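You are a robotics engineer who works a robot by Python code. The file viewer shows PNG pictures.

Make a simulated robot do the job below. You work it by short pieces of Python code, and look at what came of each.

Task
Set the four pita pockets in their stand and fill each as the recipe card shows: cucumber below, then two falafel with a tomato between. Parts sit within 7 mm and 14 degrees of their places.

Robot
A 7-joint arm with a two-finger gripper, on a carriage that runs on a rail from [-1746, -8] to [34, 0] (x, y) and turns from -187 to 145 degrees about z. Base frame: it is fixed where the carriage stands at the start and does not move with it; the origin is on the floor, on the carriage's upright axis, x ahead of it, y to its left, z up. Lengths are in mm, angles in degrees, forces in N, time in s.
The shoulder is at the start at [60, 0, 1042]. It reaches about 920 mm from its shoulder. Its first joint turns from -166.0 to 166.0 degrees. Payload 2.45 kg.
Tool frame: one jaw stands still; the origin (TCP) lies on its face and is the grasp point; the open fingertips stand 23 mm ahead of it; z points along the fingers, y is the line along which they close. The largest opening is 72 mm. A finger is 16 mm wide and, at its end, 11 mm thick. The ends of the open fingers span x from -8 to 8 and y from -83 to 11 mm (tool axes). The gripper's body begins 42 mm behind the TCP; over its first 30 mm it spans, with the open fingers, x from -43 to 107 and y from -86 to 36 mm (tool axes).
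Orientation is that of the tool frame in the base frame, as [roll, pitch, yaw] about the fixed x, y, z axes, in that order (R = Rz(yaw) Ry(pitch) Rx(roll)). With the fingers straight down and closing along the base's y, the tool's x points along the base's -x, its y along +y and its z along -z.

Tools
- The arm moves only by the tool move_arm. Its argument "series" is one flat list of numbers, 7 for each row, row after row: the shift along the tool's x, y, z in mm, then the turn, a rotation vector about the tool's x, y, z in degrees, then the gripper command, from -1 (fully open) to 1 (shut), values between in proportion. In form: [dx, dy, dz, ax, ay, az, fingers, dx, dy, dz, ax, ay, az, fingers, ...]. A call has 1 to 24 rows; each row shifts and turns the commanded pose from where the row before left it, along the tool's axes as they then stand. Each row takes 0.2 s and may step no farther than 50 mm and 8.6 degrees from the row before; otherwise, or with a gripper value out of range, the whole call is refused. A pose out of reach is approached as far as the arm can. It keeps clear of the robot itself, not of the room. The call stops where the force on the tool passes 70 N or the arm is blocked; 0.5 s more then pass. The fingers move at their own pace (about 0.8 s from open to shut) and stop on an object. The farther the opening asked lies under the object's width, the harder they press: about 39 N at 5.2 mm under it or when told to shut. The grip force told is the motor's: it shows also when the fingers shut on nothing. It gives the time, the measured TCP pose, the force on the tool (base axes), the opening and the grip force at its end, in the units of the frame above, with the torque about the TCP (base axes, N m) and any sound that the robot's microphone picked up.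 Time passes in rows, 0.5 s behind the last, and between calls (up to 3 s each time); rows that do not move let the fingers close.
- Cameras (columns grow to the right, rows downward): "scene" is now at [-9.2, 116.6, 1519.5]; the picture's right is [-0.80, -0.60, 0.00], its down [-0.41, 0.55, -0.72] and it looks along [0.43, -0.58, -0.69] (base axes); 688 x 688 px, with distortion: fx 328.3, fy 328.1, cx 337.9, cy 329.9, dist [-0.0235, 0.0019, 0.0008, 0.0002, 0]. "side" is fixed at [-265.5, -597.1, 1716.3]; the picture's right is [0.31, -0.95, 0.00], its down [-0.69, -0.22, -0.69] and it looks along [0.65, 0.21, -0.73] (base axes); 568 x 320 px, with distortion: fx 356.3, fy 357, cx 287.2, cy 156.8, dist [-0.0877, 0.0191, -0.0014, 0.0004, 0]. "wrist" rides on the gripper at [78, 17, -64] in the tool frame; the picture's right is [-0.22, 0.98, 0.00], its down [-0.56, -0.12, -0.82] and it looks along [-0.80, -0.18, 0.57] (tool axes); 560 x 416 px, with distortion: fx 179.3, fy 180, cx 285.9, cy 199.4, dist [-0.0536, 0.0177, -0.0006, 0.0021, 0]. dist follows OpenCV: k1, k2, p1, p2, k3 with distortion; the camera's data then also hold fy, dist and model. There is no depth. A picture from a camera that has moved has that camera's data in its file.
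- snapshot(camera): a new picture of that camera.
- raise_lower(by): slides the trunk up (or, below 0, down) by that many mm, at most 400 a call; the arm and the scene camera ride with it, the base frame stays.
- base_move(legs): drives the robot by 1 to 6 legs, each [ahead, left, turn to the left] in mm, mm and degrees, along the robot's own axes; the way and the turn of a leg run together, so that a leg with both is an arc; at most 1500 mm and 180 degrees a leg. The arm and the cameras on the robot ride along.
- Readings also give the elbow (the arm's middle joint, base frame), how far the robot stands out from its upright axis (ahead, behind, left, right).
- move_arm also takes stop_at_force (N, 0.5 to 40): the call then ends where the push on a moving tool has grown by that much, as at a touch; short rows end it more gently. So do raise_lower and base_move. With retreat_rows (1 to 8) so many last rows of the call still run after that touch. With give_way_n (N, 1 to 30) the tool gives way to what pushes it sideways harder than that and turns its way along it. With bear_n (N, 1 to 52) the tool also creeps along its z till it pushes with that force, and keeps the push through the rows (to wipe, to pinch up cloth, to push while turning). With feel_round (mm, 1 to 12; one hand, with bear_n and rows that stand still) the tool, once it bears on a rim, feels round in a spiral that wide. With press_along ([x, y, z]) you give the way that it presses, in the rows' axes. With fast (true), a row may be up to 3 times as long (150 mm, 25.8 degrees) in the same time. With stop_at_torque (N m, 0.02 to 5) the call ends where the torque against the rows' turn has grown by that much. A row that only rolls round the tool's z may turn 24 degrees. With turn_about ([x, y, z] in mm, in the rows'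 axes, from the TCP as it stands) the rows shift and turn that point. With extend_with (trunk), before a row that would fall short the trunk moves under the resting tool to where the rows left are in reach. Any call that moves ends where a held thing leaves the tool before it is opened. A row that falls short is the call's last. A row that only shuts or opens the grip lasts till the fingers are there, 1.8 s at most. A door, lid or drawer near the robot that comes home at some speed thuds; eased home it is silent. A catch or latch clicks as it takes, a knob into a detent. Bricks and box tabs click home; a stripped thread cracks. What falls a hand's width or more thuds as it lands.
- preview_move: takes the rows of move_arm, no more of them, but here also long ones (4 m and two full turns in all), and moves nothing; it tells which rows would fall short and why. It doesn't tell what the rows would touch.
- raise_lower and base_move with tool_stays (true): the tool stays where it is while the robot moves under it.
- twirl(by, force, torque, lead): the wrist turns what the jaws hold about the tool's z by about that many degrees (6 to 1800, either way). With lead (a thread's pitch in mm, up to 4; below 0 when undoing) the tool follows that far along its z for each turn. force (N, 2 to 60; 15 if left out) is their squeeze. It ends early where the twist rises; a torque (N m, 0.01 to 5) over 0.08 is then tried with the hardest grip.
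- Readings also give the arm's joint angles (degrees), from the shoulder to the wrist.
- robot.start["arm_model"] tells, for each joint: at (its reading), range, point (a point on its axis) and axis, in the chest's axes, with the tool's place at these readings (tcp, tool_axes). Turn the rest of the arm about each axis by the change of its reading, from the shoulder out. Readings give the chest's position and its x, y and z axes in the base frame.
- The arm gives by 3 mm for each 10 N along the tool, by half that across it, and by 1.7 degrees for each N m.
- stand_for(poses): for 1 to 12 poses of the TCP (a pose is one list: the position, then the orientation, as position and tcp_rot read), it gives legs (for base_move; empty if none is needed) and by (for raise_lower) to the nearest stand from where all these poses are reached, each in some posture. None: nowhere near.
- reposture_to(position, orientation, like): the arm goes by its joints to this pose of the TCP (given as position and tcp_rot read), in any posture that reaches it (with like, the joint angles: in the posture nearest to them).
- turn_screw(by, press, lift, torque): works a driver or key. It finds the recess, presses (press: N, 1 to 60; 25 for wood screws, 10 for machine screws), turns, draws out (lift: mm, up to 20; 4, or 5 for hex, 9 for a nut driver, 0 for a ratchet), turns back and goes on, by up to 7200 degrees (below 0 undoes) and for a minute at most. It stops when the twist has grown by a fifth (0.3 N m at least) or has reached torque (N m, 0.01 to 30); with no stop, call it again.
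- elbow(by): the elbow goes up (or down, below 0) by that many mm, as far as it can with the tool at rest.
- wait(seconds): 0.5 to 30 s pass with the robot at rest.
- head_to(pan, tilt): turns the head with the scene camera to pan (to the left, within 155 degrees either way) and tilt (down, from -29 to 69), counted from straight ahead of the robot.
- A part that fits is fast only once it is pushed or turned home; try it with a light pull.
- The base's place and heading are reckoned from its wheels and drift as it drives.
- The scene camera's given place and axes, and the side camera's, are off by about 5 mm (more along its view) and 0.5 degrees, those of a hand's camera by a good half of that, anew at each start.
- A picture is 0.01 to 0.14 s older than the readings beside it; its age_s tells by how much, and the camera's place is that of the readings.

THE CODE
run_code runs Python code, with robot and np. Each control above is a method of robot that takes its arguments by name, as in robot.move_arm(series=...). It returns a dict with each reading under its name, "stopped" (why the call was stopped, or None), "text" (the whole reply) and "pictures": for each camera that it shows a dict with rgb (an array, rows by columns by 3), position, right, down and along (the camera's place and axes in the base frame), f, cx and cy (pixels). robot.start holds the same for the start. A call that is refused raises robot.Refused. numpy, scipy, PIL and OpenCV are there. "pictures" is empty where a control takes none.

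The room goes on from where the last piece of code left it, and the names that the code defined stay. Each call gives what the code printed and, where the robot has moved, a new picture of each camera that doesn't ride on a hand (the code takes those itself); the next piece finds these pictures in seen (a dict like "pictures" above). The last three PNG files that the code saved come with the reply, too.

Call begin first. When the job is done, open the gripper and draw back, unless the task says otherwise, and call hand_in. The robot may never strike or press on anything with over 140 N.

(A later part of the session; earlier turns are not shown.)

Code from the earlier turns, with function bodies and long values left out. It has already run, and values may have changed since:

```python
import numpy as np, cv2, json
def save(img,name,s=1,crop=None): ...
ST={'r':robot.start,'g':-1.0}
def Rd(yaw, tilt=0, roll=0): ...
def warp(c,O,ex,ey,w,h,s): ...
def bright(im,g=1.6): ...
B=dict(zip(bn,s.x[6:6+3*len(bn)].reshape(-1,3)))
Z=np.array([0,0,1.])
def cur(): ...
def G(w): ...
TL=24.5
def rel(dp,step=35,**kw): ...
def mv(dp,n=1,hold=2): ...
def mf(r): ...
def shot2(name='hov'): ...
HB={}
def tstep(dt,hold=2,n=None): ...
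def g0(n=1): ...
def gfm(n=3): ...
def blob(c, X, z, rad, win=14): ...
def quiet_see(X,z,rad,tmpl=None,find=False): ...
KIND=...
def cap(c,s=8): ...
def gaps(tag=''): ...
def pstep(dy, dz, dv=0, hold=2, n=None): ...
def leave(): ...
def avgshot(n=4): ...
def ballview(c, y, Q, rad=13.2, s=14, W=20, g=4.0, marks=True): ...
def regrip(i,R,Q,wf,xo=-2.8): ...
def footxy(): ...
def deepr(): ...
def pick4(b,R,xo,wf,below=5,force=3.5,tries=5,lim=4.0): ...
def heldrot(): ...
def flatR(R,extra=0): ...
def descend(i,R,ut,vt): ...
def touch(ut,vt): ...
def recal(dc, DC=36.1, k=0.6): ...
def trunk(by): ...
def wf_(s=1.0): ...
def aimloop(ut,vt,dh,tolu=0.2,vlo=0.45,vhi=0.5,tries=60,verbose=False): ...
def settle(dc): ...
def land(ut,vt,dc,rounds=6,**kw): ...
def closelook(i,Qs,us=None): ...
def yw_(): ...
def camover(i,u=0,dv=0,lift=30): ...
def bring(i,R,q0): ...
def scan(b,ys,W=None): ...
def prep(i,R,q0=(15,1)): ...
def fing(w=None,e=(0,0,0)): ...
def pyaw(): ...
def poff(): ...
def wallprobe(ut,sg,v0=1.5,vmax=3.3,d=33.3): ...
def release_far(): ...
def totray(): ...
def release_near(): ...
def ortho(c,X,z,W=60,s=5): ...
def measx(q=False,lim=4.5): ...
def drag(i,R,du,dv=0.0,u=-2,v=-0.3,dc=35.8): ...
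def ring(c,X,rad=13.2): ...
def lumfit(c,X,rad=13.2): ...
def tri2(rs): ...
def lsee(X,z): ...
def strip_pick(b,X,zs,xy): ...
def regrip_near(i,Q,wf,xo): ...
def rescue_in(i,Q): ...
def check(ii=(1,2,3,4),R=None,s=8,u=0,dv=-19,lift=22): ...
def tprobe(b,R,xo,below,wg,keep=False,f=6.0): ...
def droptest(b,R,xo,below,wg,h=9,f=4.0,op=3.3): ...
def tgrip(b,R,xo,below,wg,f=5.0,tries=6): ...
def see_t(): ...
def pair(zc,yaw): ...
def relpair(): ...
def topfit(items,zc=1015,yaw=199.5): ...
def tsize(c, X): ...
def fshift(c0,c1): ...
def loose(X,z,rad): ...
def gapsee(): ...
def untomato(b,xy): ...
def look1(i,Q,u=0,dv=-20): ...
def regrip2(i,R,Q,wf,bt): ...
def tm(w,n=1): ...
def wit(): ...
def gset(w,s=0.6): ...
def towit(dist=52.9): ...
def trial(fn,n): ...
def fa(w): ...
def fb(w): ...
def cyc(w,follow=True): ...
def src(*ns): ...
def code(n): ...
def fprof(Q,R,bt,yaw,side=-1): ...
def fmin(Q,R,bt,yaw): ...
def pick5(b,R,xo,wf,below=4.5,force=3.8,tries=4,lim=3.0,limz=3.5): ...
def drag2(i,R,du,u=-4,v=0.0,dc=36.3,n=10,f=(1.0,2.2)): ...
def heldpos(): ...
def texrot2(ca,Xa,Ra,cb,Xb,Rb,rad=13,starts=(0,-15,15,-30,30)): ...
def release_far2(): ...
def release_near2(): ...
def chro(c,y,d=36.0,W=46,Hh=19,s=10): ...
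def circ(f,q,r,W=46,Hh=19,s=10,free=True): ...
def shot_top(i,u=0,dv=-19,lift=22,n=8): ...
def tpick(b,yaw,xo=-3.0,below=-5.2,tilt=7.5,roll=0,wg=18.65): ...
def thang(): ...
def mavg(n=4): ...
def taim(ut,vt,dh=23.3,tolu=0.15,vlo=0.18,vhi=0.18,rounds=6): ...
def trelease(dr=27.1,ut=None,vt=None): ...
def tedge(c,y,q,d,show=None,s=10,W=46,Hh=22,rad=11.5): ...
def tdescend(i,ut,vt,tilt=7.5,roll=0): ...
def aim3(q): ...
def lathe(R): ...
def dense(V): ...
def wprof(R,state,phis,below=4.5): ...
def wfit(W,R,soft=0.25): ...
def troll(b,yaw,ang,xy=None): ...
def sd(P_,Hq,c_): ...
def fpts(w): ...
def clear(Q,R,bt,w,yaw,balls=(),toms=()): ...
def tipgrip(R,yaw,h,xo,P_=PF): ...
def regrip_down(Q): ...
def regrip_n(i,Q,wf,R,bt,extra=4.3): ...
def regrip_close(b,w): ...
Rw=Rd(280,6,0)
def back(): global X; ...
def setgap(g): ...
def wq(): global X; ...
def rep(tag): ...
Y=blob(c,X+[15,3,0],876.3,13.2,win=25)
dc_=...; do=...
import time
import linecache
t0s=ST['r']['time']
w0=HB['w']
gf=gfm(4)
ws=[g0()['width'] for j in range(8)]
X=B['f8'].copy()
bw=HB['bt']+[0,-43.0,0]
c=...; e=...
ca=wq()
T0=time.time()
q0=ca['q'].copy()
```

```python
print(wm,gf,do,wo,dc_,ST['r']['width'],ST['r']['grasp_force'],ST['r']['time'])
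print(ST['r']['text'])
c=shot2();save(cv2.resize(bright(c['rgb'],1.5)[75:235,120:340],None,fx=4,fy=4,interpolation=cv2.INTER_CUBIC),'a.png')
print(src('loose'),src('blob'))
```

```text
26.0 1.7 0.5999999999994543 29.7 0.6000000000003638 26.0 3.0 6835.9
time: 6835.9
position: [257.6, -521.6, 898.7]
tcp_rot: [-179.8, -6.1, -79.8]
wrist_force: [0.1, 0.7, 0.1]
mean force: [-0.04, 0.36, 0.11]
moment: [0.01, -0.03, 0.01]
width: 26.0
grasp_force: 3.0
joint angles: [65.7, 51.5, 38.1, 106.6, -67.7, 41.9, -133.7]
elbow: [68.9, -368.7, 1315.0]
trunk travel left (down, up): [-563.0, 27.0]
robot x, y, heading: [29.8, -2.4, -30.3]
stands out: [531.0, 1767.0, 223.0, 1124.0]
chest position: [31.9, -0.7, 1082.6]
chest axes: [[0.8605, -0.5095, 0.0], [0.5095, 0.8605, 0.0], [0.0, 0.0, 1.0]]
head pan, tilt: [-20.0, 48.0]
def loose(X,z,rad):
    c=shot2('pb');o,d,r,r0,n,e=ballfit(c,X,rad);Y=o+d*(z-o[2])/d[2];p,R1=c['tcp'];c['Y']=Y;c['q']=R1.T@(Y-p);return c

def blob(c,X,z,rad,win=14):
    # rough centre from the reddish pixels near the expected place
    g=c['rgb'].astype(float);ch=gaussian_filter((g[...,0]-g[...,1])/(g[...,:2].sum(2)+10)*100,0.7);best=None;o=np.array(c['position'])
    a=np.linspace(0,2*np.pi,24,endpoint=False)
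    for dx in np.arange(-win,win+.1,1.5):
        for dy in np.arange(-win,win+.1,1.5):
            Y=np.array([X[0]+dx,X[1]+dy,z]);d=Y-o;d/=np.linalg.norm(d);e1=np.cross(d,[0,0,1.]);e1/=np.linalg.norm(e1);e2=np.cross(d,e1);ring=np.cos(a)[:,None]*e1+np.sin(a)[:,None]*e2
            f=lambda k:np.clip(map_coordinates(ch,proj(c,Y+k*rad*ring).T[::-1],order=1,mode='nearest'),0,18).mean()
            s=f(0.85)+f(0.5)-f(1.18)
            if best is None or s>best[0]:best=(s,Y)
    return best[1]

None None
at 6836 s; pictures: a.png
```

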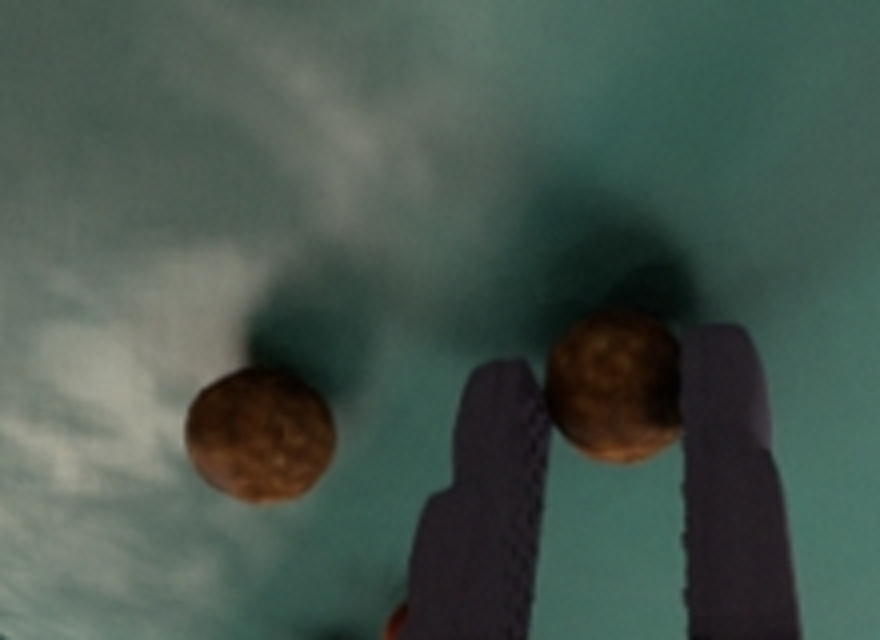

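```python
c=shot2();Y=blob(c,X+[15,3,0],876.3,13.2,win=14);c=loose(Y,876.3,13.2);X=c['Y'];B['f8']=X.copy();print('witness',X.round(1),c['q'].round(1));q0=c['q'].copy()
def order(w,sh=0.0):
    ST['g']=G(w);t0=ST['r']['time'];r=robot.move_arm(series=[0,0,sh,0,0,0,ST['g']]);dt=r['time']-t0;w1=r['width'];f1=r['grasp_force'];r=wf_(0.5);return (round(dt,2),w1,f1,r['width'],r['grasp_force'])
wf_(0.5)
for k in range(24):
    a=order(29.8);b=order(25.1 if k<12 else 24.3);print(k,a,b)
print(wq()['q']-q0)
```

```text
witness [ 338.6 -513.1  876.3] [  2.2 -81.8  20.8]
0 (0.4, 30.1, 0.8, 30.1, 0.0) (0.6, 25.7, 3.3, 25.7, 4.4)
1 (0.6, 30.0, 0.1, 29.8, 0.0) (0.6, 25.6, 4.4, 25.6, 3.5)
2 (0.5, 29.9, 0.0, 29.5, 0.0) (0.6, 25.8, 4.2, 25.8, 3.8)
3 (0.6, 29.7, 0.0, 29.7, 0.1) (0.6, 25.7, 4.4, 25.7, 3.3)
4 (0.6, 29.7, 0.5, 29.7, 0.2) (0.5, 25.9, 3.2, 25.9, 3.6)
5 (0.4, 29.9, 0.3, 29.7, 0.0) (0.6, 25.6, 3.6, 25.6, 4.2)
6 (0.7, 29.6, 0.0, 29.6, 0.1) (0.6, 25.8, 4.1, 25.8, 3.5)
7 (0.6, 29.7, 0.2, 29.7, 0.0) (0.5, 25.8, 4.3, 25.8, 5.2)
8 (0.7, 29.4, 0.2, 29.4, 0.0) (0.6, 25.9, 3.5, 25.9, 3.3)
9 (0.6, 29.5, 0.0, 29.5, 0.0) (0.7, 25.8, 4.0, 25.8, 3.9)
10 (0.8, 29.9, 0.3, 29.7, 0.1) (0.5, 25.8, 3.9, 25.8, 3.8)
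11 (0.7, 29.6, 0.1, 29.6, 0.1) (0.6, 25.6, 3.9, 25.6, 4.3)
12 (0.5, 30.0, 0.0, 29.6, 0.0) (0.5, 25.6, 7.4, 25.6, 7.1)
13 (0.6, 29.6, 0.0, 29.6, 0.1) (0.8, 25.6, 10.1, 25.6, 10.3)
14 (0.6, 29.5, 0.3, 29.5, 0.0) (0.8, 25.7, 9.8, 25.7, 10.5)
15 (0.3, 29.1, 0.1, 29.8, 0.1) (0.8, 25.4, 9.5, 25.4, 10.4)
16 (0.6, 29.3, 0.0, 29.6, 0.0) (0.6, 25.7, 10.4, 25.7, 10.0)
17 (0.7, 29.7, 0.5, 29.7, 0.0) (0.7, 25.8, 10.2, 25.8, 10.2)
18 (0.6, 29.1, 0.1, 29.8, 0.1) (0.6, 25.4, 10.1, 25.4, 10.0)
19 (0.6, 29.7, 0.3, 29.7, 0.0) (0.8, 25.6, 10.6, 25.6, 10.0)
20 (0.4, 29.1, 0.1, 29.7, 0.0) (0.7, 25.3, 10.8, 25.3, 10.9)
21 (0.6, 29.5, 0.0, 29.3, 0.2) (0.6, 25.7, 10.3, 25.7, 9.5)
22 (0.5, 29.3, 0.3, 29.3, 0.0) (0.7, 25.7, 10.7, 25.7, 9.9)
23 (0.8, 29.6, 0.9, 29.6, 0.1) (0.8, 25.4, 9.9, 25.4, 10.0)
[-0.08 -0.02 -0.02]
at 6891 s; pictures: scene, side
```

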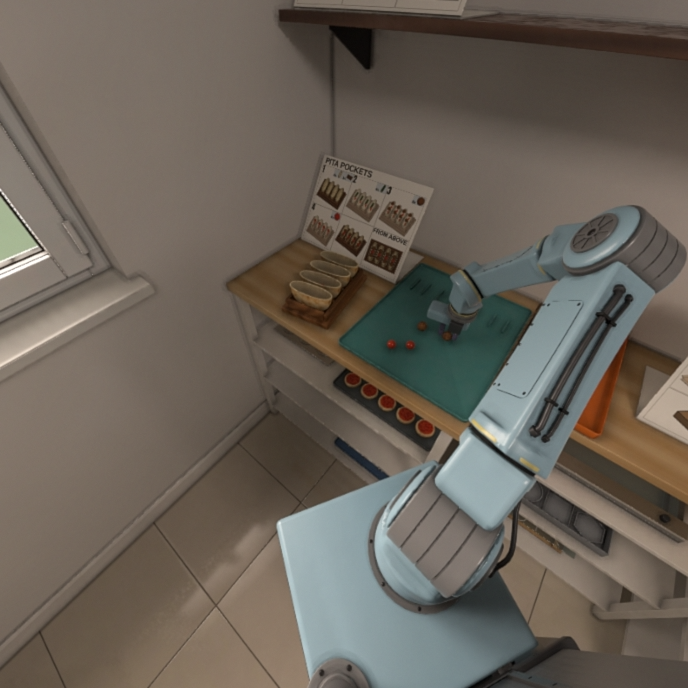

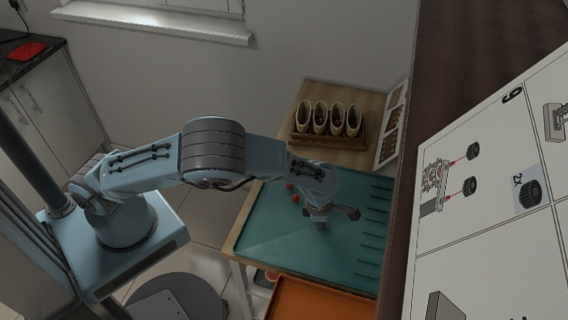

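```python
def order2(w,sh=0.03):
    ST['g']=G(w);t0=ST['r']['time'];o=[]
    r=robot.move_arm(series=[0,0,sh,0,0,0,ST['g']]);o.append((round(r['time']-t0,2),r['width']))
    r=robot.move_arm(series=[0,0,-sh,0,0,0,ST['g']]);o.append((round(r['time']-t0,2),r['width']))
    r=wf_(0.5);o.append((round(r['time']-t0,2),r['width'],r['grasp_force']));return o
for w in (29.8,31.0,29.8,25.1,27.5,25.1,29.8,25.1,28.2,24.3,28.2,24.3,28.6,24.3,28.6):
    print(w,order2(w))
print(wq()['q']-q0)
```

```text
29.8 [(0.6, 29.6), (0.9, 29.6), (1.4, 29.6, 0.0)]
31.0 [(0.9, 31.3), (1.2, 31.3), (1.7, 31.3, 0.1)]
29.8 [(0.8, 29.6), (1.1, 29.6), (1.6, 29.6, 0.0)]
25.1 [(0.6, 25.7), (0.9, 25.7), (1.4, 25.7, 5.0)]
27.5 [(0.9, 27.4), (1.2, 27.4), (1.7, 27.4, 0.0)]
25.1 [(0.9, 25.9), (1.2, 25.9), (1.7, 25.9, 1.9)]
29.8 [(0.7, 30.0), (1.0, 30.0), (1.5, 30.0, 0.0)]
25.1 [(0.6, 26.2), (0.9, 26.2), (1.4, 26.2, 3.7)]
28.2 [(0.9, 27.7), (1.2, 27.9), (1.7, 27.9, 0.0)]
24.3 [(0.6, 25.6), (0.9, 25.6), (1.4, 25.6, 7.1)]
28.2 [(0.9, 28.2), (1.2, 28.6), (1.7, 28.6, 0.1)]
24.3 [(0.8, 25.5), (1.1, 25.5), (1.6, 25.5, 10.2)]
28.6 [(0.6, 28.5), (0.9, 28.5), (1.4, 28.5, 0.1)]
24.3 [(0.8, 25.7), (1.1, 25.7), (1.6, 25.7, 9.5)]
28.6 [(0.7, 28.4), (1.0, 28.4), (1.5, 28.4, 0.1)]
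[-0.15 -0.09 -0.01]
at 6914 s; pictures: scene, side
```

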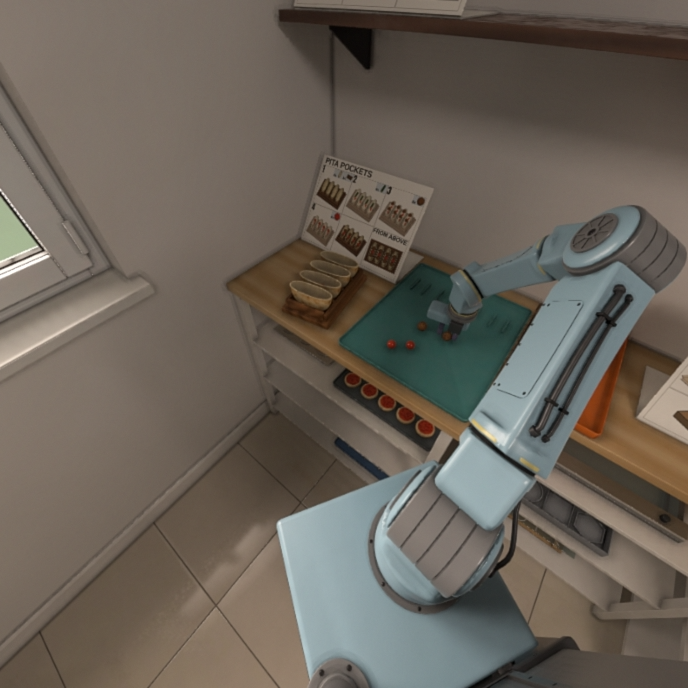

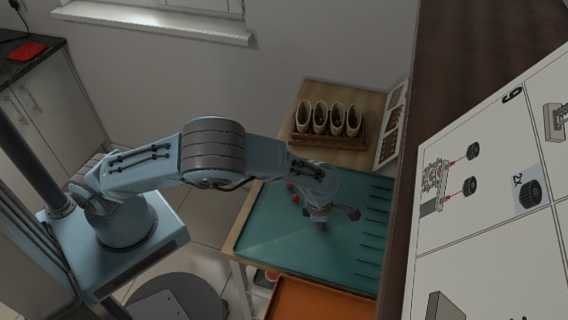

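```python
gset(25.1);HB['w']=25.65
def toward(gap,wo):
    global X
    bw=np.array([HB['bt'][0],-(wo+11+gap+13.0),HB['bt'][2]]);trunk(4)
    for k in range(10):
        c=wq();e=c['q']-bw
        if abs(e[1])<0.3 and abs(e[0])<1.5:break
        mv(Rw@[0.7*(e[0]+e[2]*0.105),0.8*e[1],0],int(np.ceil(abs(e[1])/3+.01)),hold=3)
    trunk(-3.0)
    for k in range(6):
        wf_(0.6)
        if mf(ST['r'])[2]>0.4:break
        trunk(-1.0)
    return wq()['q']
def wit_(q0):
    global X
    try:
        c=wq();e=c['q'][1]-q0[1]
        if abs(e)<0.6:return e
    except AssertionError:pass
    c=shot2();X=blob(c,X+[12,2,0],876.3,13.2,win=22);return wq()['q'][1]-q0[1]
res=[]
def wtest(gap,wo,n,wc=25.1):
    q0=toward(gap,wo);g_=-q0[1]-13-11-wo
    for k in range(n):
        a=order(wo);e=wit_(q0)
        if abs(e)>0.6:print('gap %.2f'%g_,'KNOCK on opening',k,a,round(e,1));gset(wc);return False
        b=order(wc);e=wit_(q0)
        if abs(e)>0.6:print('gap %.2f'%g_,'KNOCK on closing',k,a,b,round(e,1));return False
    print('gap %.2f'%g_,'fine',a,b);return True
for gap in (4.5,3.5,2.8,2.2,1.6):
    if not wtest(gap,29.6,4):break
```

```text
gap 4.55 fine (0.7, 29.5, 0.3, 29.5, 0.0) (0.5, 25.5, 3.8, 25.5, 3.6)
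gap 2.61 fine (0.5, 29.6, 0.0, 29.6, 0.1) (0.6, 25.8, 3.6, 25.8, 3.9)
gap 2.70 fine (0.7, 29.9, 0.2, 29.9, 0.1) (0.3, 25.6, 3.6, 25.6, 3.7)
gap 1.69 fine (0.5, 29.5, 0.8, 29.5, 0.0) (0.5, 25.5, 3.8, 25.5, 3.6)
gap 1.07 fine (0.4, 30.1, 0.1, 29.5, 0.0) (0.6, 25.5, 4.1, 25.5, 4.3)
at 6993 s; pictures: scene, side
```

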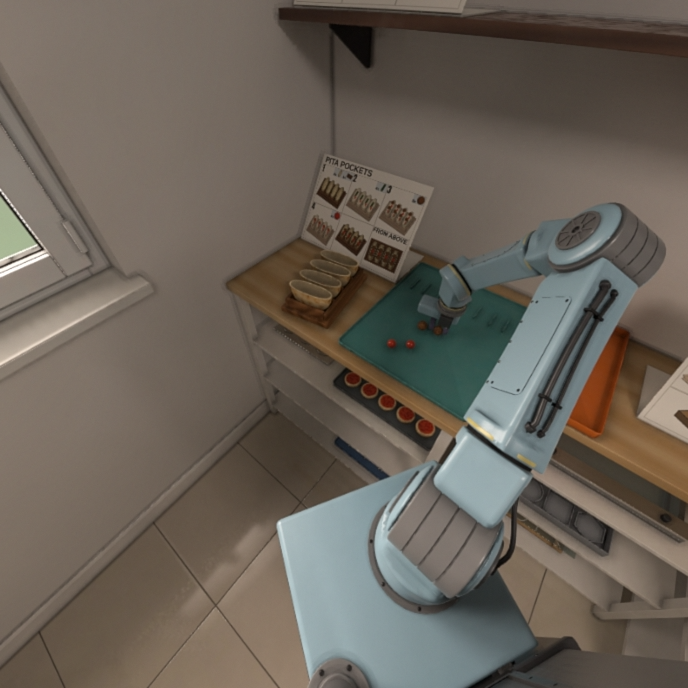

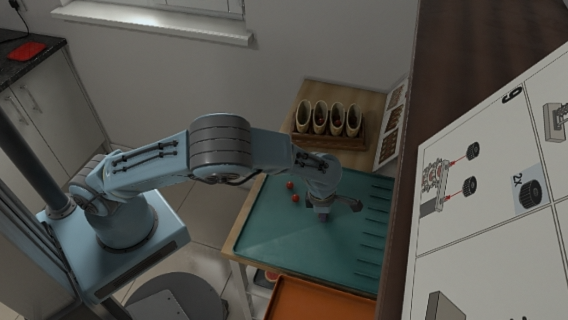

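```python
q0=wq()['q'];print(-q0[1]-13-11-29.6);log=[]
for k in range(36):
    wc=24.58 if k%2==0 else 25.1
    a=order(29.6);e1=wit_(q0) if True else 0
    if abs(e1)>0.6:print('KNOCK on opening',k,a,round(e1,1));break
    b=order(wc)
    e2=wit_(q0) if b[0]>0.75 or k%4==3 else 0
    log.append((a[0],b[0]))
    if abs(e2)>0.6:print('KNOCK on closing',k,a,b,round(e2,1));break
print(log)
```

```text
1.1173052818213378
KNOCK on opening 1 (0.7, 29.3, 0.7, 29.3, 0.1) -5.7
[(0.7, 0.8)]
at 6998 s; pictures: scene, side
```

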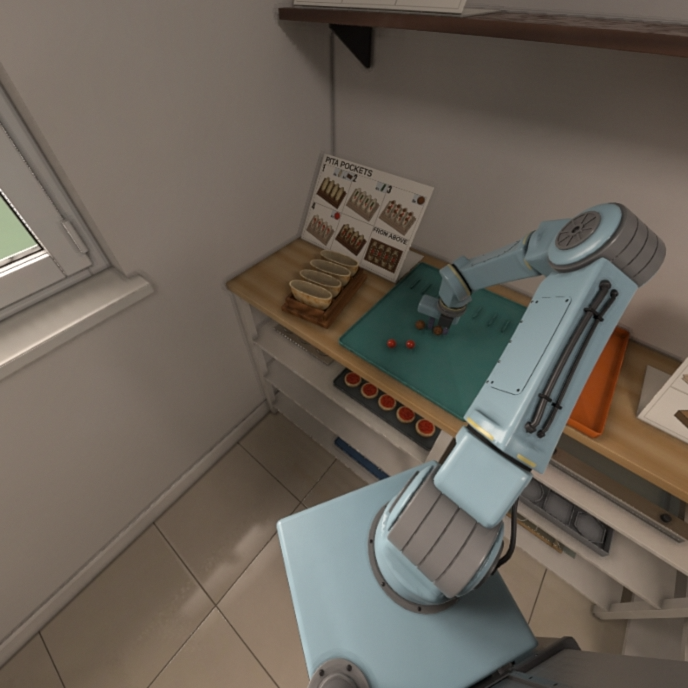

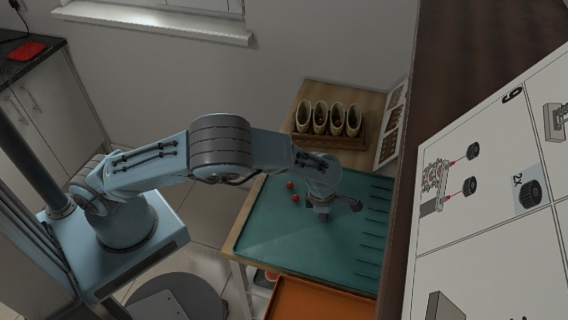

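```python
gset(25.1)
def wtest2(gap,cases):
    q0=None;wo0=None
    for wc,wo,n in cases:
        if q0 is None or abs(wo-wo0)>0.5: q0=toward(gap,wo);wo0=wo
        g_=-q0[1]-13-11-wo;o=[];ok=True
        for k in range(n):
            if abs((1-ST['g'])*36-wc)>0.05:
                if (1-ST['g'])*36<27: 
                    order(wo);e=wit_(q0)
                    if abs(e)>0.6:print('  knock on the way',e);gset(25.1);q0=toward(gap,wo);order(wo)
                b=order(wc)
            gf=gfm(3);a=order(wo);e=wit_(q0);o.append((round(float(gf),1),a[0],round(float(e),1)))
            if abs(e)>0.6:gset(25.1);q0=None;ok=False;break
        print('wc',wc,'wo',wo,'gap %.2f'%g_,'fine' if ok else 'KNOCK',o)
        if ok:order(25.1)
wtest2(1.2,[(24.95,29.6,4),(24.8,29.6,4),(24.58,29.6,4),(25.1,29.2,5),(25.1,28.9,5)])
```

```text
knock on the way -1.2565652321596588
wc 24.95 wo 29.6 gap 0.54 KNOCK [(4.0, 0.8, -1.0)]
  knock on the way -16.327103368183558
wc 24.8 wo 29.6 gap 0.66 KNOCK [(8.2, 0.8, -11.1)]
wc 24.58 wo 29.6 gap 0.83 fine [(10.2, 0.6, -0.3), (10.0, 0.6, 0.1), (10.1, 0.6, -0.4), (10.0, 0.6, -0.3)]
wc 25.1 wo 29.2 gap 1.23 fine [(2.1, 0.6, -0.2), (3.2, 0.7, -0.2), (4.0, 0.7, 0.1), (3.4, 0.7, -0.3), (4.2, 0.6, -0.1)]
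wc 25.1 wo 28.9 gap 0.67 KNOCK [(3.4, 0.6, -1.1)]
at 7082 s; pictures: scene, side
```

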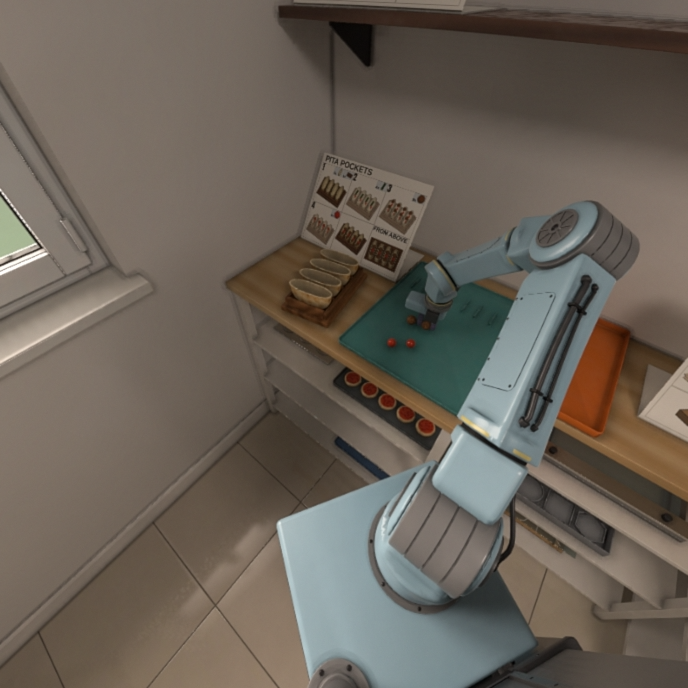

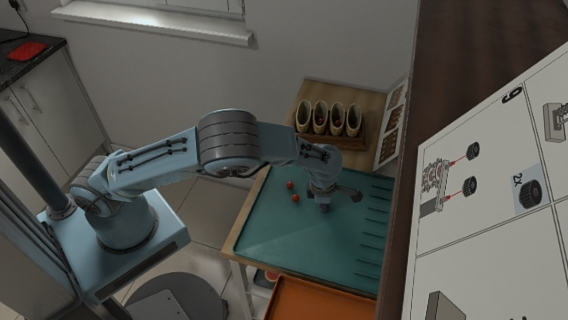

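```python
B['f8']=X.copy();print(X)
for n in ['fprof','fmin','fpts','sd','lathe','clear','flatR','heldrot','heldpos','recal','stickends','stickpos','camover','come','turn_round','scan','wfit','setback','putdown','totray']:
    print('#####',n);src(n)
```

```text
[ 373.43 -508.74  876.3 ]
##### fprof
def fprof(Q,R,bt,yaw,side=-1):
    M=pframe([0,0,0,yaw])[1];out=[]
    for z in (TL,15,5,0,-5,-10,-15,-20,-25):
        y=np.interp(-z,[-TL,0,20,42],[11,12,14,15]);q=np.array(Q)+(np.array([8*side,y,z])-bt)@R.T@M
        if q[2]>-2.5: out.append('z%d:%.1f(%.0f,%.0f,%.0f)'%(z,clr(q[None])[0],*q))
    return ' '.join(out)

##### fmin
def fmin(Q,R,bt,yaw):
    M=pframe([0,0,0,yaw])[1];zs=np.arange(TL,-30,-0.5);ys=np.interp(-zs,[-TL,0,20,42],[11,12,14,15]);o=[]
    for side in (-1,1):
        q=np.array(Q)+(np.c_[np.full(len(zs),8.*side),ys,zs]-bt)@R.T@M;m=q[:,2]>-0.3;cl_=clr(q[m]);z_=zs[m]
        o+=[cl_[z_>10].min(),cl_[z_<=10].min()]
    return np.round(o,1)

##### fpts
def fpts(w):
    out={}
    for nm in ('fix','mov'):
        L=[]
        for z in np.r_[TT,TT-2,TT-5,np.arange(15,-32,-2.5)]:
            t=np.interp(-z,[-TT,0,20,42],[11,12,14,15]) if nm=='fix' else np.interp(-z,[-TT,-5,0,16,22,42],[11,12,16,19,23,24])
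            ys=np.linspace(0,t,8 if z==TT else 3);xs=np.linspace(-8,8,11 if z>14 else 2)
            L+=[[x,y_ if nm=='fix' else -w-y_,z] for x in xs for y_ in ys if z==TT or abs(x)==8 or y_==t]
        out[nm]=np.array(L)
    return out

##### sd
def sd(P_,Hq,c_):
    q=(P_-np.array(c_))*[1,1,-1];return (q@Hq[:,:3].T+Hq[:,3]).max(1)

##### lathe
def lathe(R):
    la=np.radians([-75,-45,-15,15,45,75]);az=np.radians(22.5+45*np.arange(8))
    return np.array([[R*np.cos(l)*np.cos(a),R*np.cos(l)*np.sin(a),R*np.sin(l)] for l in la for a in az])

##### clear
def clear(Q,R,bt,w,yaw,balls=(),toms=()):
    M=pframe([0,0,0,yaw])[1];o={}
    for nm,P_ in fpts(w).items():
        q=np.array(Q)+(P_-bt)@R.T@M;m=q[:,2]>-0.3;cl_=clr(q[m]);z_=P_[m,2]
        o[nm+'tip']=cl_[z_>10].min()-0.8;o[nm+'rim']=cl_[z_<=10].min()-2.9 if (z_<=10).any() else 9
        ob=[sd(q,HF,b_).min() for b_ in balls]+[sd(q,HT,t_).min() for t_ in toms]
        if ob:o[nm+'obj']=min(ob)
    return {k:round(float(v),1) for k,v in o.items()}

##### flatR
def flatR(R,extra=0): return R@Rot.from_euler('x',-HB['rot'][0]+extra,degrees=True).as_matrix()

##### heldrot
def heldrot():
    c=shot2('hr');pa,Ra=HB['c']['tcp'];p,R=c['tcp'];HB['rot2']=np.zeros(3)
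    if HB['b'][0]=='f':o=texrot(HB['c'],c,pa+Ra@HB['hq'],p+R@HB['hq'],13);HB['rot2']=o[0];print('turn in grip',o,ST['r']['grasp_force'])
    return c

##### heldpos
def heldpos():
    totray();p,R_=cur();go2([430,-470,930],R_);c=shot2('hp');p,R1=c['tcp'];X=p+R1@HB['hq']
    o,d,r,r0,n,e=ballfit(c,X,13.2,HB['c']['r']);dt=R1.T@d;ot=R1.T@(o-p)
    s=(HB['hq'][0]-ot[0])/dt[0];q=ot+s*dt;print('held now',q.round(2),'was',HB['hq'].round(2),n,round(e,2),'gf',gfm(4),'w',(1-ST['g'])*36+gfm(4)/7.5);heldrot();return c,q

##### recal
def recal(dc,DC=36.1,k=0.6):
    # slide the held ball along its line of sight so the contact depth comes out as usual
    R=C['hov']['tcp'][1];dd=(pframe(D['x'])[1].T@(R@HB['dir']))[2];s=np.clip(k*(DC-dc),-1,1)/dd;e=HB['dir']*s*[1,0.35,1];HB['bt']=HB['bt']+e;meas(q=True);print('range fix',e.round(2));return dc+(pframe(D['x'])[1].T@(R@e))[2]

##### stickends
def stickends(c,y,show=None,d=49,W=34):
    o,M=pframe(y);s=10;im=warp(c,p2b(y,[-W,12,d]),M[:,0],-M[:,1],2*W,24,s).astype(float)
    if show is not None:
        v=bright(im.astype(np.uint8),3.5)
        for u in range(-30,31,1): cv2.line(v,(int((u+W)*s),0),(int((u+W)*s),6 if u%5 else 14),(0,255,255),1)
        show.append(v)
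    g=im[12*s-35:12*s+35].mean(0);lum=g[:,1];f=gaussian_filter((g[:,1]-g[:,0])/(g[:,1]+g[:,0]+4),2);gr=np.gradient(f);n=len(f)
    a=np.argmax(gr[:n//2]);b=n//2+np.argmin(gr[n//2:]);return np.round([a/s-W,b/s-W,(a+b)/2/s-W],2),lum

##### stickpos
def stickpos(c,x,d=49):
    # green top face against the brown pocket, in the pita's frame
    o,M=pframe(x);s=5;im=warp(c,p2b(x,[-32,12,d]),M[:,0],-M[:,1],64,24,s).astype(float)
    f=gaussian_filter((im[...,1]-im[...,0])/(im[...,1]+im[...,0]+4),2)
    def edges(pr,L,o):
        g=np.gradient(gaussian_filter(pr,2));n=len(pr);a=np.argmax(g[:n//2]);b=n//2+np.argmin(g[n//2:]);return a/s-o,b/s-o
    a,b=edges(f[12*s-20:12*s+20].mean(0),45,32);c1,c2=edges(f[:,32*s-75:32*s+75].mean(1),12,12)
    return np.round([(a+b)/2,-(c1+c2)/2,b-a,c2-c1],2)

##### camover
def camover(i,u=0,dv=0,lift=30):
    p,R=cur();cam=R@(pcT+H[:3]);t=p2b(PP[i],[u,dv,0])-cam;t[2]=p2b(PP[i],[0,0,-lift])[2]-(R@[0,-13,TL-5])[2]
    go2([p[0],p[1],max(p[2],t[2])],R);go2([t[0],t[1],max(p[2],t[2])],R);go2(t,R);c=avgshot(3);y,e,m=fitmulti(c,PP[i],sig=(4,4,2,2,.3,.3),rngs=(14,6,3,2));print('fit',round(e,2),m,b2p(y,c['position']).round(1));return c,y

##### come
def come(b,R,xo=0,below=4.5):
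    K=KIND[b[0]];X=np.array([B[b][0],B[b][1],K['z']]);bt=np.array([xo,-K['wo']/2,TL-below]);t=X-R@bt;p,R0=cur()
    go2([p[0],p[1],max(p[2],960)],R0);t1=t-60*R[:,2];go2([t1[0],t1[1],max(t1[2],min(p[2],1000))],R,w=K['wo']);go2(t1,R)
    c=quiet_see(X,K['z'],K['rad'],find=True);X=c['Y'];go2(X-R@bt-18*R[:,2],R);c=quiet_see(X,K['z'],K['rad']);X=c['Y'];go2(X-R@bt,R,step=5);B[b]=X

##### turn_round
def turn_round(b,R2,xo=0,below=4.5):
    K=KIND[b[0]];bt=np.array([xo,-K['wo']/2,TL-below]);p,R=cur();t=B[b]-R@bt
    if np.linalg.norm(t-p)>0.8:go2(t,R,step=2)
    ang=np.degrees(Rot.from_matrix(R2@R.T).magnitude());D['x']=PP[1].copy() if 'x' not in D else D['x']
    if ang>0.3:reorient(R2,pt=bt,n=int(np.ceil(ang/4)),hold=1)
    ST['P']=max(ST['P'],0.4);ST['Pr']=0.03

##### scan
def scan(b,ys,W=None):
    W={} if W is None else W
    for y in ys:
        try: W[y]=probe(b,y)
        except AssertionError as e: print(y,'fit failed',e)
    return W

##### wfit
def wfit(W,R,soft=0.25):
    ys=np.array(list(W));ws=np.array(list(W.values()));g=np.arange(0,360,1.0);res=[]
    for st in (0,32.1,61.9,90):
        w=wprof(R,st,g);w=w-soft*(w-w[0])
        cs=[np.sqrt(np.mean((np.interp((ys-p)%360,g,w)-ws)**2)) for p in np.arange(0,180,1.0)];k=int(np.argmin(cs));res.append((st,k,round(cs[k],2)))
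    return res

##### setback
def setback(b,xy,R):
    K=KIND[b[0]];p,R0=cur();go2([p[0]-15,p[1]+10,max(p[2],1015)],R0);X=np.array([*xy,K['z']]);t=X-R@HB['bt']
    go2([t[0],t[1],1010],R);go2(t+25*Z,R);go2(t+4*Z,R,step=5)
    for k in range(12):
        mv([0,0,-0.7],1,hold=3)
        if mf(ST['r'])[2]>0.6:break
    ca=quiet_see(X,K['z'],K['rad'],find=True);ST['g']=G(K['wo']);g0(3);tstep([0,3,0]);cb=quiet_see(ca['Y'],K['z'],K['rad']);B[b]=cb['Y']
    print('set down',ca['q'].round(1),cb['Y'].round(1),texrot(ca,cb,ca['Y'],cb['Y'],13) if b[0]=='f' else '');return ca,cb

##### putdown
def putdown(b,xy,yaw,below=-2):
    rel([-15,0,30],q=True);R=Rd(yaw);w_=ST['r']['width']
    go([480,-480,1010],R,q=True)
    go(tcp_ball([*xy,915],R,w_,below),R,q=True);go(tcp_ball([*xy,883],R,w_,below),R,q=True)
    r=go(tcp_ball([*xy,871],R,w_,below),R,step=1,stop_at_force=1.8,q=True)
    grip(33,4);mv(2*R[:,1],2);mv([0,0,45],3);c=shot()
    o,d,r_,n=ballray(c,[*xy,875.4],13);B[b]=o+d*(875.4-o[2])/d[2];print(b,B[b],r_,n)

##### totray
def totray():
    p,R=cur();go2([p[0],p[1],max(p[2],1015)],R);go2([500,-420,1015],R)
at 7082 s; pictures: none, as the robot has not moved
```

```python
yw=10.0;Qn=(-21.0,2.4,36.1);Qf=(21.0,2.4,36.1)
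print('far after near')
for roll in (9,11,13,15):
  for below in (2.0,4.5):
    R_=Rd(270+yw,7.5,roll);bt=np.array([-2.2,-13.2,TL-below])
    print(roll,below,'held',clear(Qf,R_,bt,25.4,yw,balls=[Qn]),'\n      open',clear(Qf,R_,bt,29.4,yw,balls=[Qn]),'\n      away',clear(Qf,R_,bt+[0,-1.6,0.4],29.4,yw,balls=[Qn]))
print('tomato')
for roll in (0,2):
  for tilt in (7.5,11):
    for xo in (-2.45,0):
      R_=Rd(270+yw,tilt,roll);bt=np.array([xo,-9.4,29.6])
      print(roll,tilt,xo,[clear((0,-5.2,27.1),R_,bt,w_,yw,balls=[Qn,Qf]) for w_ in (18.3,22.6)])
print(TL,KIND)
```

```text
far after near
9 2.0 held {'fixtip': 7.7, 'fixrim': 4.6, 'fixobj': 3.6, 'movtip': 2.8, 'movrim': -0.1, 'movobj': 38.5} 
      open {'fixtip': 7.7, 'fixrim': 4.6, 'fixobj': 3.6, 'movtip': 1.2, 'movrim': -1.4, 'movobj': 42.1} 
      away {'fixtip': 7.8, 'fixrim': 4.5, 'fixobj': 2.1, 'movtip': 2.0, 'movrim': -0.6, 'movobj': 40.6}
9 4.5 held {'fixtip': 6.9, 'fixrim': 4.6, 'fixobj': 4.1, 'movtip': 2.3, 'movrim': -0.3, 'movobj': 38.9} 
      open {'fixtip': 6.9, 'fixrim': 4.6, 'fixobj': 4.1, 'movtip': 0.5, 'movrim': -1.3, 'movobj': 42.6} 
      away {'fixtip': 7.0, 'fixrim': 4.5, 'fixobj': 2.5, 'movtip': 1.4, 'movrim': -0.7, 'movobj': 41.0}
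11 2.0 held {'fixtip': 7.5, 'fixrim': 4.4, 'fixobj': 3.5, 'movtip': 3.0, 'movrim': 0.4, 'movobj': 38.4} 
      open {'fixtip': 7.5, 'fixrim': 4.4, 'fixobj': 3.5, 'movtip': 1.5, 'movrim': -0.8, 'movobj': 42.0} 
      away {'fixtip': 7.5, 'fixrim': 4.3, 'fixobj': 2.0, 'movtip': 2.2, 'movrim': -0.3, 'movobj': 40.5}
11 4.5 held {'fixtip': 6.7, 'fixrim': 4.4, 'fixobj': 4.1, 'movtip': 2.4, 'movrim': 0.3, 'movobj': 39.0} 
      open {'fixtip': 6.7, 'fixrim': 4.4, 'fixobj': 4.1, 'movtip': 0.8, 'movrim': -0.9, 'movobj': 42.6} 
      away {'fixtip': 6.7, 'fixrim': 4.3, 'fixobj': 2.6, 'movtip': 1.6, 'movrim': -0.5, 'movobj': 41.0}
13 2.0 held {'fixtip': 7.2, 'fixrim': 4.4, 'fixobj': 3.5, 'movtip': 3.1, 'movrim': 0.7, 'movobj': 38.3} 
      open {'fixtip': 7.2, 'fixrim': 4.4, 'fixobj': 3.5, 'movtip': 1.7, 'movrim': -0.5, 'movobj': 41.9} 
      away {'fixtip': 7.2, 'fixrim': 4.4, 'fixobj': 2.0, 'movtip': 2.4, 'movrim': -0.0, 'movobj': 40.4}
13 4.5 held {'fixtip': 6.4, 'fixrim': 4.4, 'fixobj': 4.1, 'movtip': 2.6, 'movrim': 0.5, 'movobj': 38.8} 
      open {'fixtip': 6.4, 'fixrim': 4.4, 'fixobj': 4.1, 'movtip': 1.0, 'movrim': -0.6, 'movobj': 42.4} 
      away {'fixtip': 6.4, 'fixrim': 4.4, 'fixobj': 2.6, 'movtip': 1.8, 'movrim': -0.2, 'movobj': 40.9}
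15 2.0 held {'fixtip': 6.9, 'fixrim': 4.2, 'fixobj': 3.5, 'movtip': 3.2, 'movrim': 0.9, 'movobj': 38.2} 
      open {'fixtip': 6.9, 'fixrim': 4.2, 'fixobj': 3.5, 'movtip': 1.9, 'movrim': -0.0, 'movobj': 41.8} 
      away {'fixtip': 6.9, 'fixrim': 4.1, 'fixobj': 2.0, 'movtip': 2.5, 'movrim': 0.5, 'movobj': 40.2}
15 4.5 held {'fixtip': 6.1, 'fixrim': 4.2, 'fixobj': 4.2, 'movtip': 2.7, 'movrim': 0.7, 'movobj': 38.4} 
      open {'fixtip': 6.1, 'fixrim': 4.2, 'fixobj': 4.2, 'movtip': 1.2, 'movrim': -0.1, 'movobj': 42.0} 
      away {'fixtip': 6.1, 'fixrim': 4.1, 'fixobj': 2.7, 'movtip': 2.0, 'movrim': 0.3, 'movobj': 40.5}
tomato
0 7.5 -2.45 [{'fixtip': 3.4, 'fixrim': 3.8, 'fixobj': 1.7, 'movtip': 3.5, 'movrim': 3.8, 'movobj': 1.7}, {'fixtip': 3.4, 'fixrim': 3.8, 'fixobj': 1.7, 'movtip': 3.1, 'movrim': 3.4, 'movobj': 1.7}]
0 7.5 0 [{'fixtip': 5.8, 'fixrim': 6.2, 'fixobj': 1.4, 'movtip': 5.8, 'movrim': 6.2, 'movobj': 1.4}, {'fixtip': 5.8, 'fixrim': 6.2, 'fixobj': 1.4, 'movtip': 5.5, 'movrim': 5.8, 'movobj': 1.4}]
0 11 -2.45 [{'fixtip': 3.9, 'fixrim': 5.0, 'fixobj': 1.3, 'movtip': 4.0, 'movrim': 5.1, 'movobj': 1.3}, {'fixtip': 3.9, 'fixrim': 5.0, 'fixobj': 1.3, 'movtip': 3.6, 'movrim': 4.7, 'movobj': 1.3}]
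0 11 0 [{'fixtip': 6.3, 'fixrim': 7.4, 'fixobj': 0.8, 'movtip': 6.3, 'movrim': 7.5, 'movobj': 0.8}, {'fixtip': 6.3, 'fixrim': 7.4, 'fixobj': 0.8, 'movtip': 6.0, 'movrim': 7.1, 'movobj': 0.8}]
2 7.5 -2.45 [{'fixtip': 3.2, 'fixrim': 3.6, 'fixobj': 1.0, 'movtip': 3.6, 'movrim': 3.9, 'movobj': 2.3}, {'fixtip': 3.2, 'fixrim': 3.6, 'fixobj': 1.0, 'movtip': 3.3, 'movrim': 3.6, 'movobj': 2.3}]
2 7.5 0 [{'fixtip': 5.6, 'fixrim': 6.0, 'fixobj': 0.6, 'movtip': 6.0, 'movrim': 6.4, 'movobj': 2.0}, {'fixtip': 5.6, 'fixrim': 6.0, 'fixobj': 0.6, 'movtip': 5.7, 'movrim': 6.0, 'movobj': 2.0}]
2 11 -2.45 [{'fixtip': 3.7, 'fixrim': 4.8, 'fixobj': 0.6, 'movtip': 4.2, 'movrim': 5.3, 'movobj': 1.9}, {'fixtip': 3.7, 'fixrim': 4.8, 'fixobj': 0.6, 'movtip': 3.8, 'movrim': 4.9, 'movobj': 1.9}]
2 11 0 [{'fixtip': 6.1, 'fixrim': 7.2, 'fixobj': 0.1, 'movtip': 6.5, 'movrim': 7.7, 'movobj': 1.4}, {'fixtip': 6.1, 'fixrim': 7.2, 'fixobj': 0.1, 'movtip': 6.2, 'movrim': 7.3, 'movobj': 1.5}]
24.5 {'f': {'z': 876.3, 'rad': 13.2, 'h': 13.0, 'flat': 23.5, 'asked': 22.7, 'wo': 33.0}, 't': {'z': 875.0, 'rad': 11.55, 'h': 11.5, 'flat': 20.5, 'asked': 19.9, 'wo': 30.0}}
at 7082 s; pictures: none, as the robot has not moved
```

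```python
gset(25.1);q0=toward(3.2,29.4);print('gap',-q0[1]-13-11-29.4);log=[]
for k in range(40):
    a=order(29.4);e1=wit_(q0) if a[0]>0.65 or k%5==4 else 0
    if abs(e1)>0.6:print('KNOCK by',k,a,round(e1,1));break
    b=order(25.1 if k%2 else 24.7)
    e2=wit_(q0) if b[0]>0.85 else 0
    log.append((a[0],b[0]))
    if abs(e2)>0.6:print('KNOCK on closing',k,a,b,round(e2,1));break
print(log,X)
```

```text
gap 2.4040207079859357
KNOCK on closing 0 (0.4, 28.9, 0.0, 28.9, 0.1) (1.1, 25.6, 7.6, 25.6, 8.0) -0.8
[(0.4, 1.1)] [ 373.62 -507.74  876.3 ]
at 7091 s; pictures: scene, side
```

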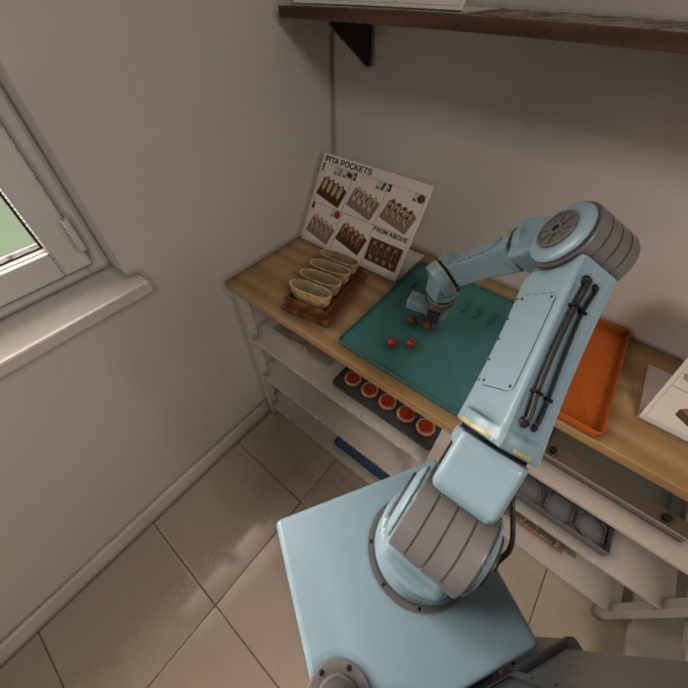

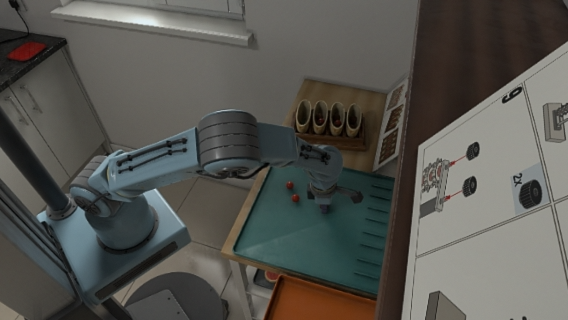

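```python
q0=wq()['q'];print('gap',-q0[1]-13-11-29.4);log=[]
def wit_(q0):
    global X
    try:
        c=wq();e=c['q'][1]-q0[1]
        if abs(e)<1.5:return e
    except AssertionError:pass
    c=shot2();X=blob(c,X+[12,2,0],876.3,13.2,win=22);return wq()['q'][1]-q0[1]
for k in range(40):
    a=order(29.4);e1=wit_(q0) if a[0]>0.65 or k%5==4 else 0
    if abs(e1)>2:print('KNOCK by',k,a,round(e1,1));break
    b=order(25.1 if k%2 else 24.7)
    e2=wit_(q0) if b[0]>0.85 else 0
    log.append((a[0],b[0],round(float(e1),1)))
    if abs(e2)>2:print('KNOCK on closing',k,a,b,round(e2,1));break
print(log,X)
```

```text
gap 3.1313827653175963
KNOCK by 0 (0.9, 29.5, 0.0, 29.5, 0.0) -25.9
[] [ 401.68 -518.21  876.3 ]
at 7092 s; pictures: scene, side
```

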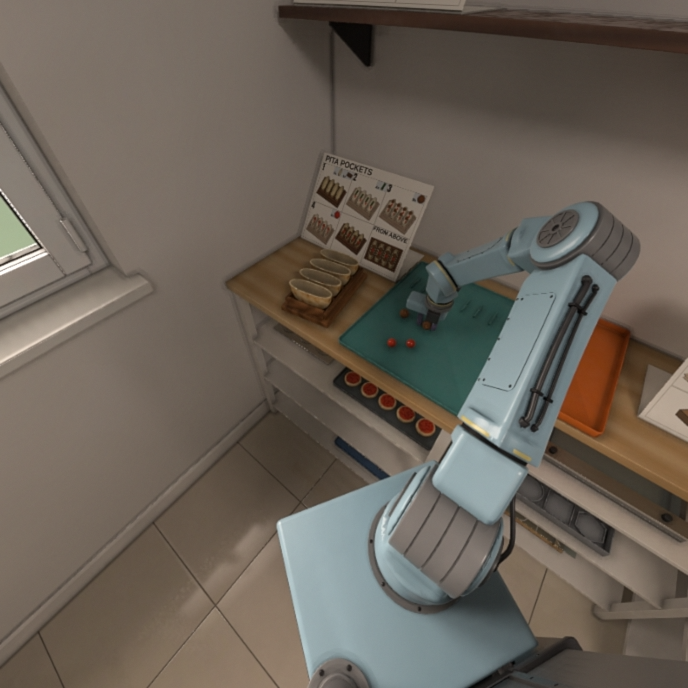

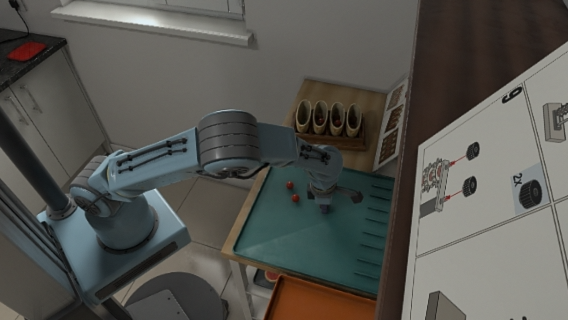

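```python
B['f8']=X.copy()
gset(33);tstep([0,3,0]);p,R=cur();B['f4']=p+R@(HB['bt']+[0,-3,0]);B['f4'][2]=876.3;print(B['f4'],B['f8'])
c=quiet_see(B['f4'],876.3,13.2,find=True);B['f4']=c['Y'];print(B['f4'])
rel(50*Z,q=True);c=shot2();save(bright(warp(c,np.array([480,-600,876.3]),[-1,0,0],[0,1,0],240,230,4),1.4),'a.png')
```

```text
[ 330.97 -515.92  876.3 ] [ 401.68 -518.21  876.3 ]
[ 330.51 -518.96  876.3 ]
at 7095 s; pictures: scene, side, a.png
```

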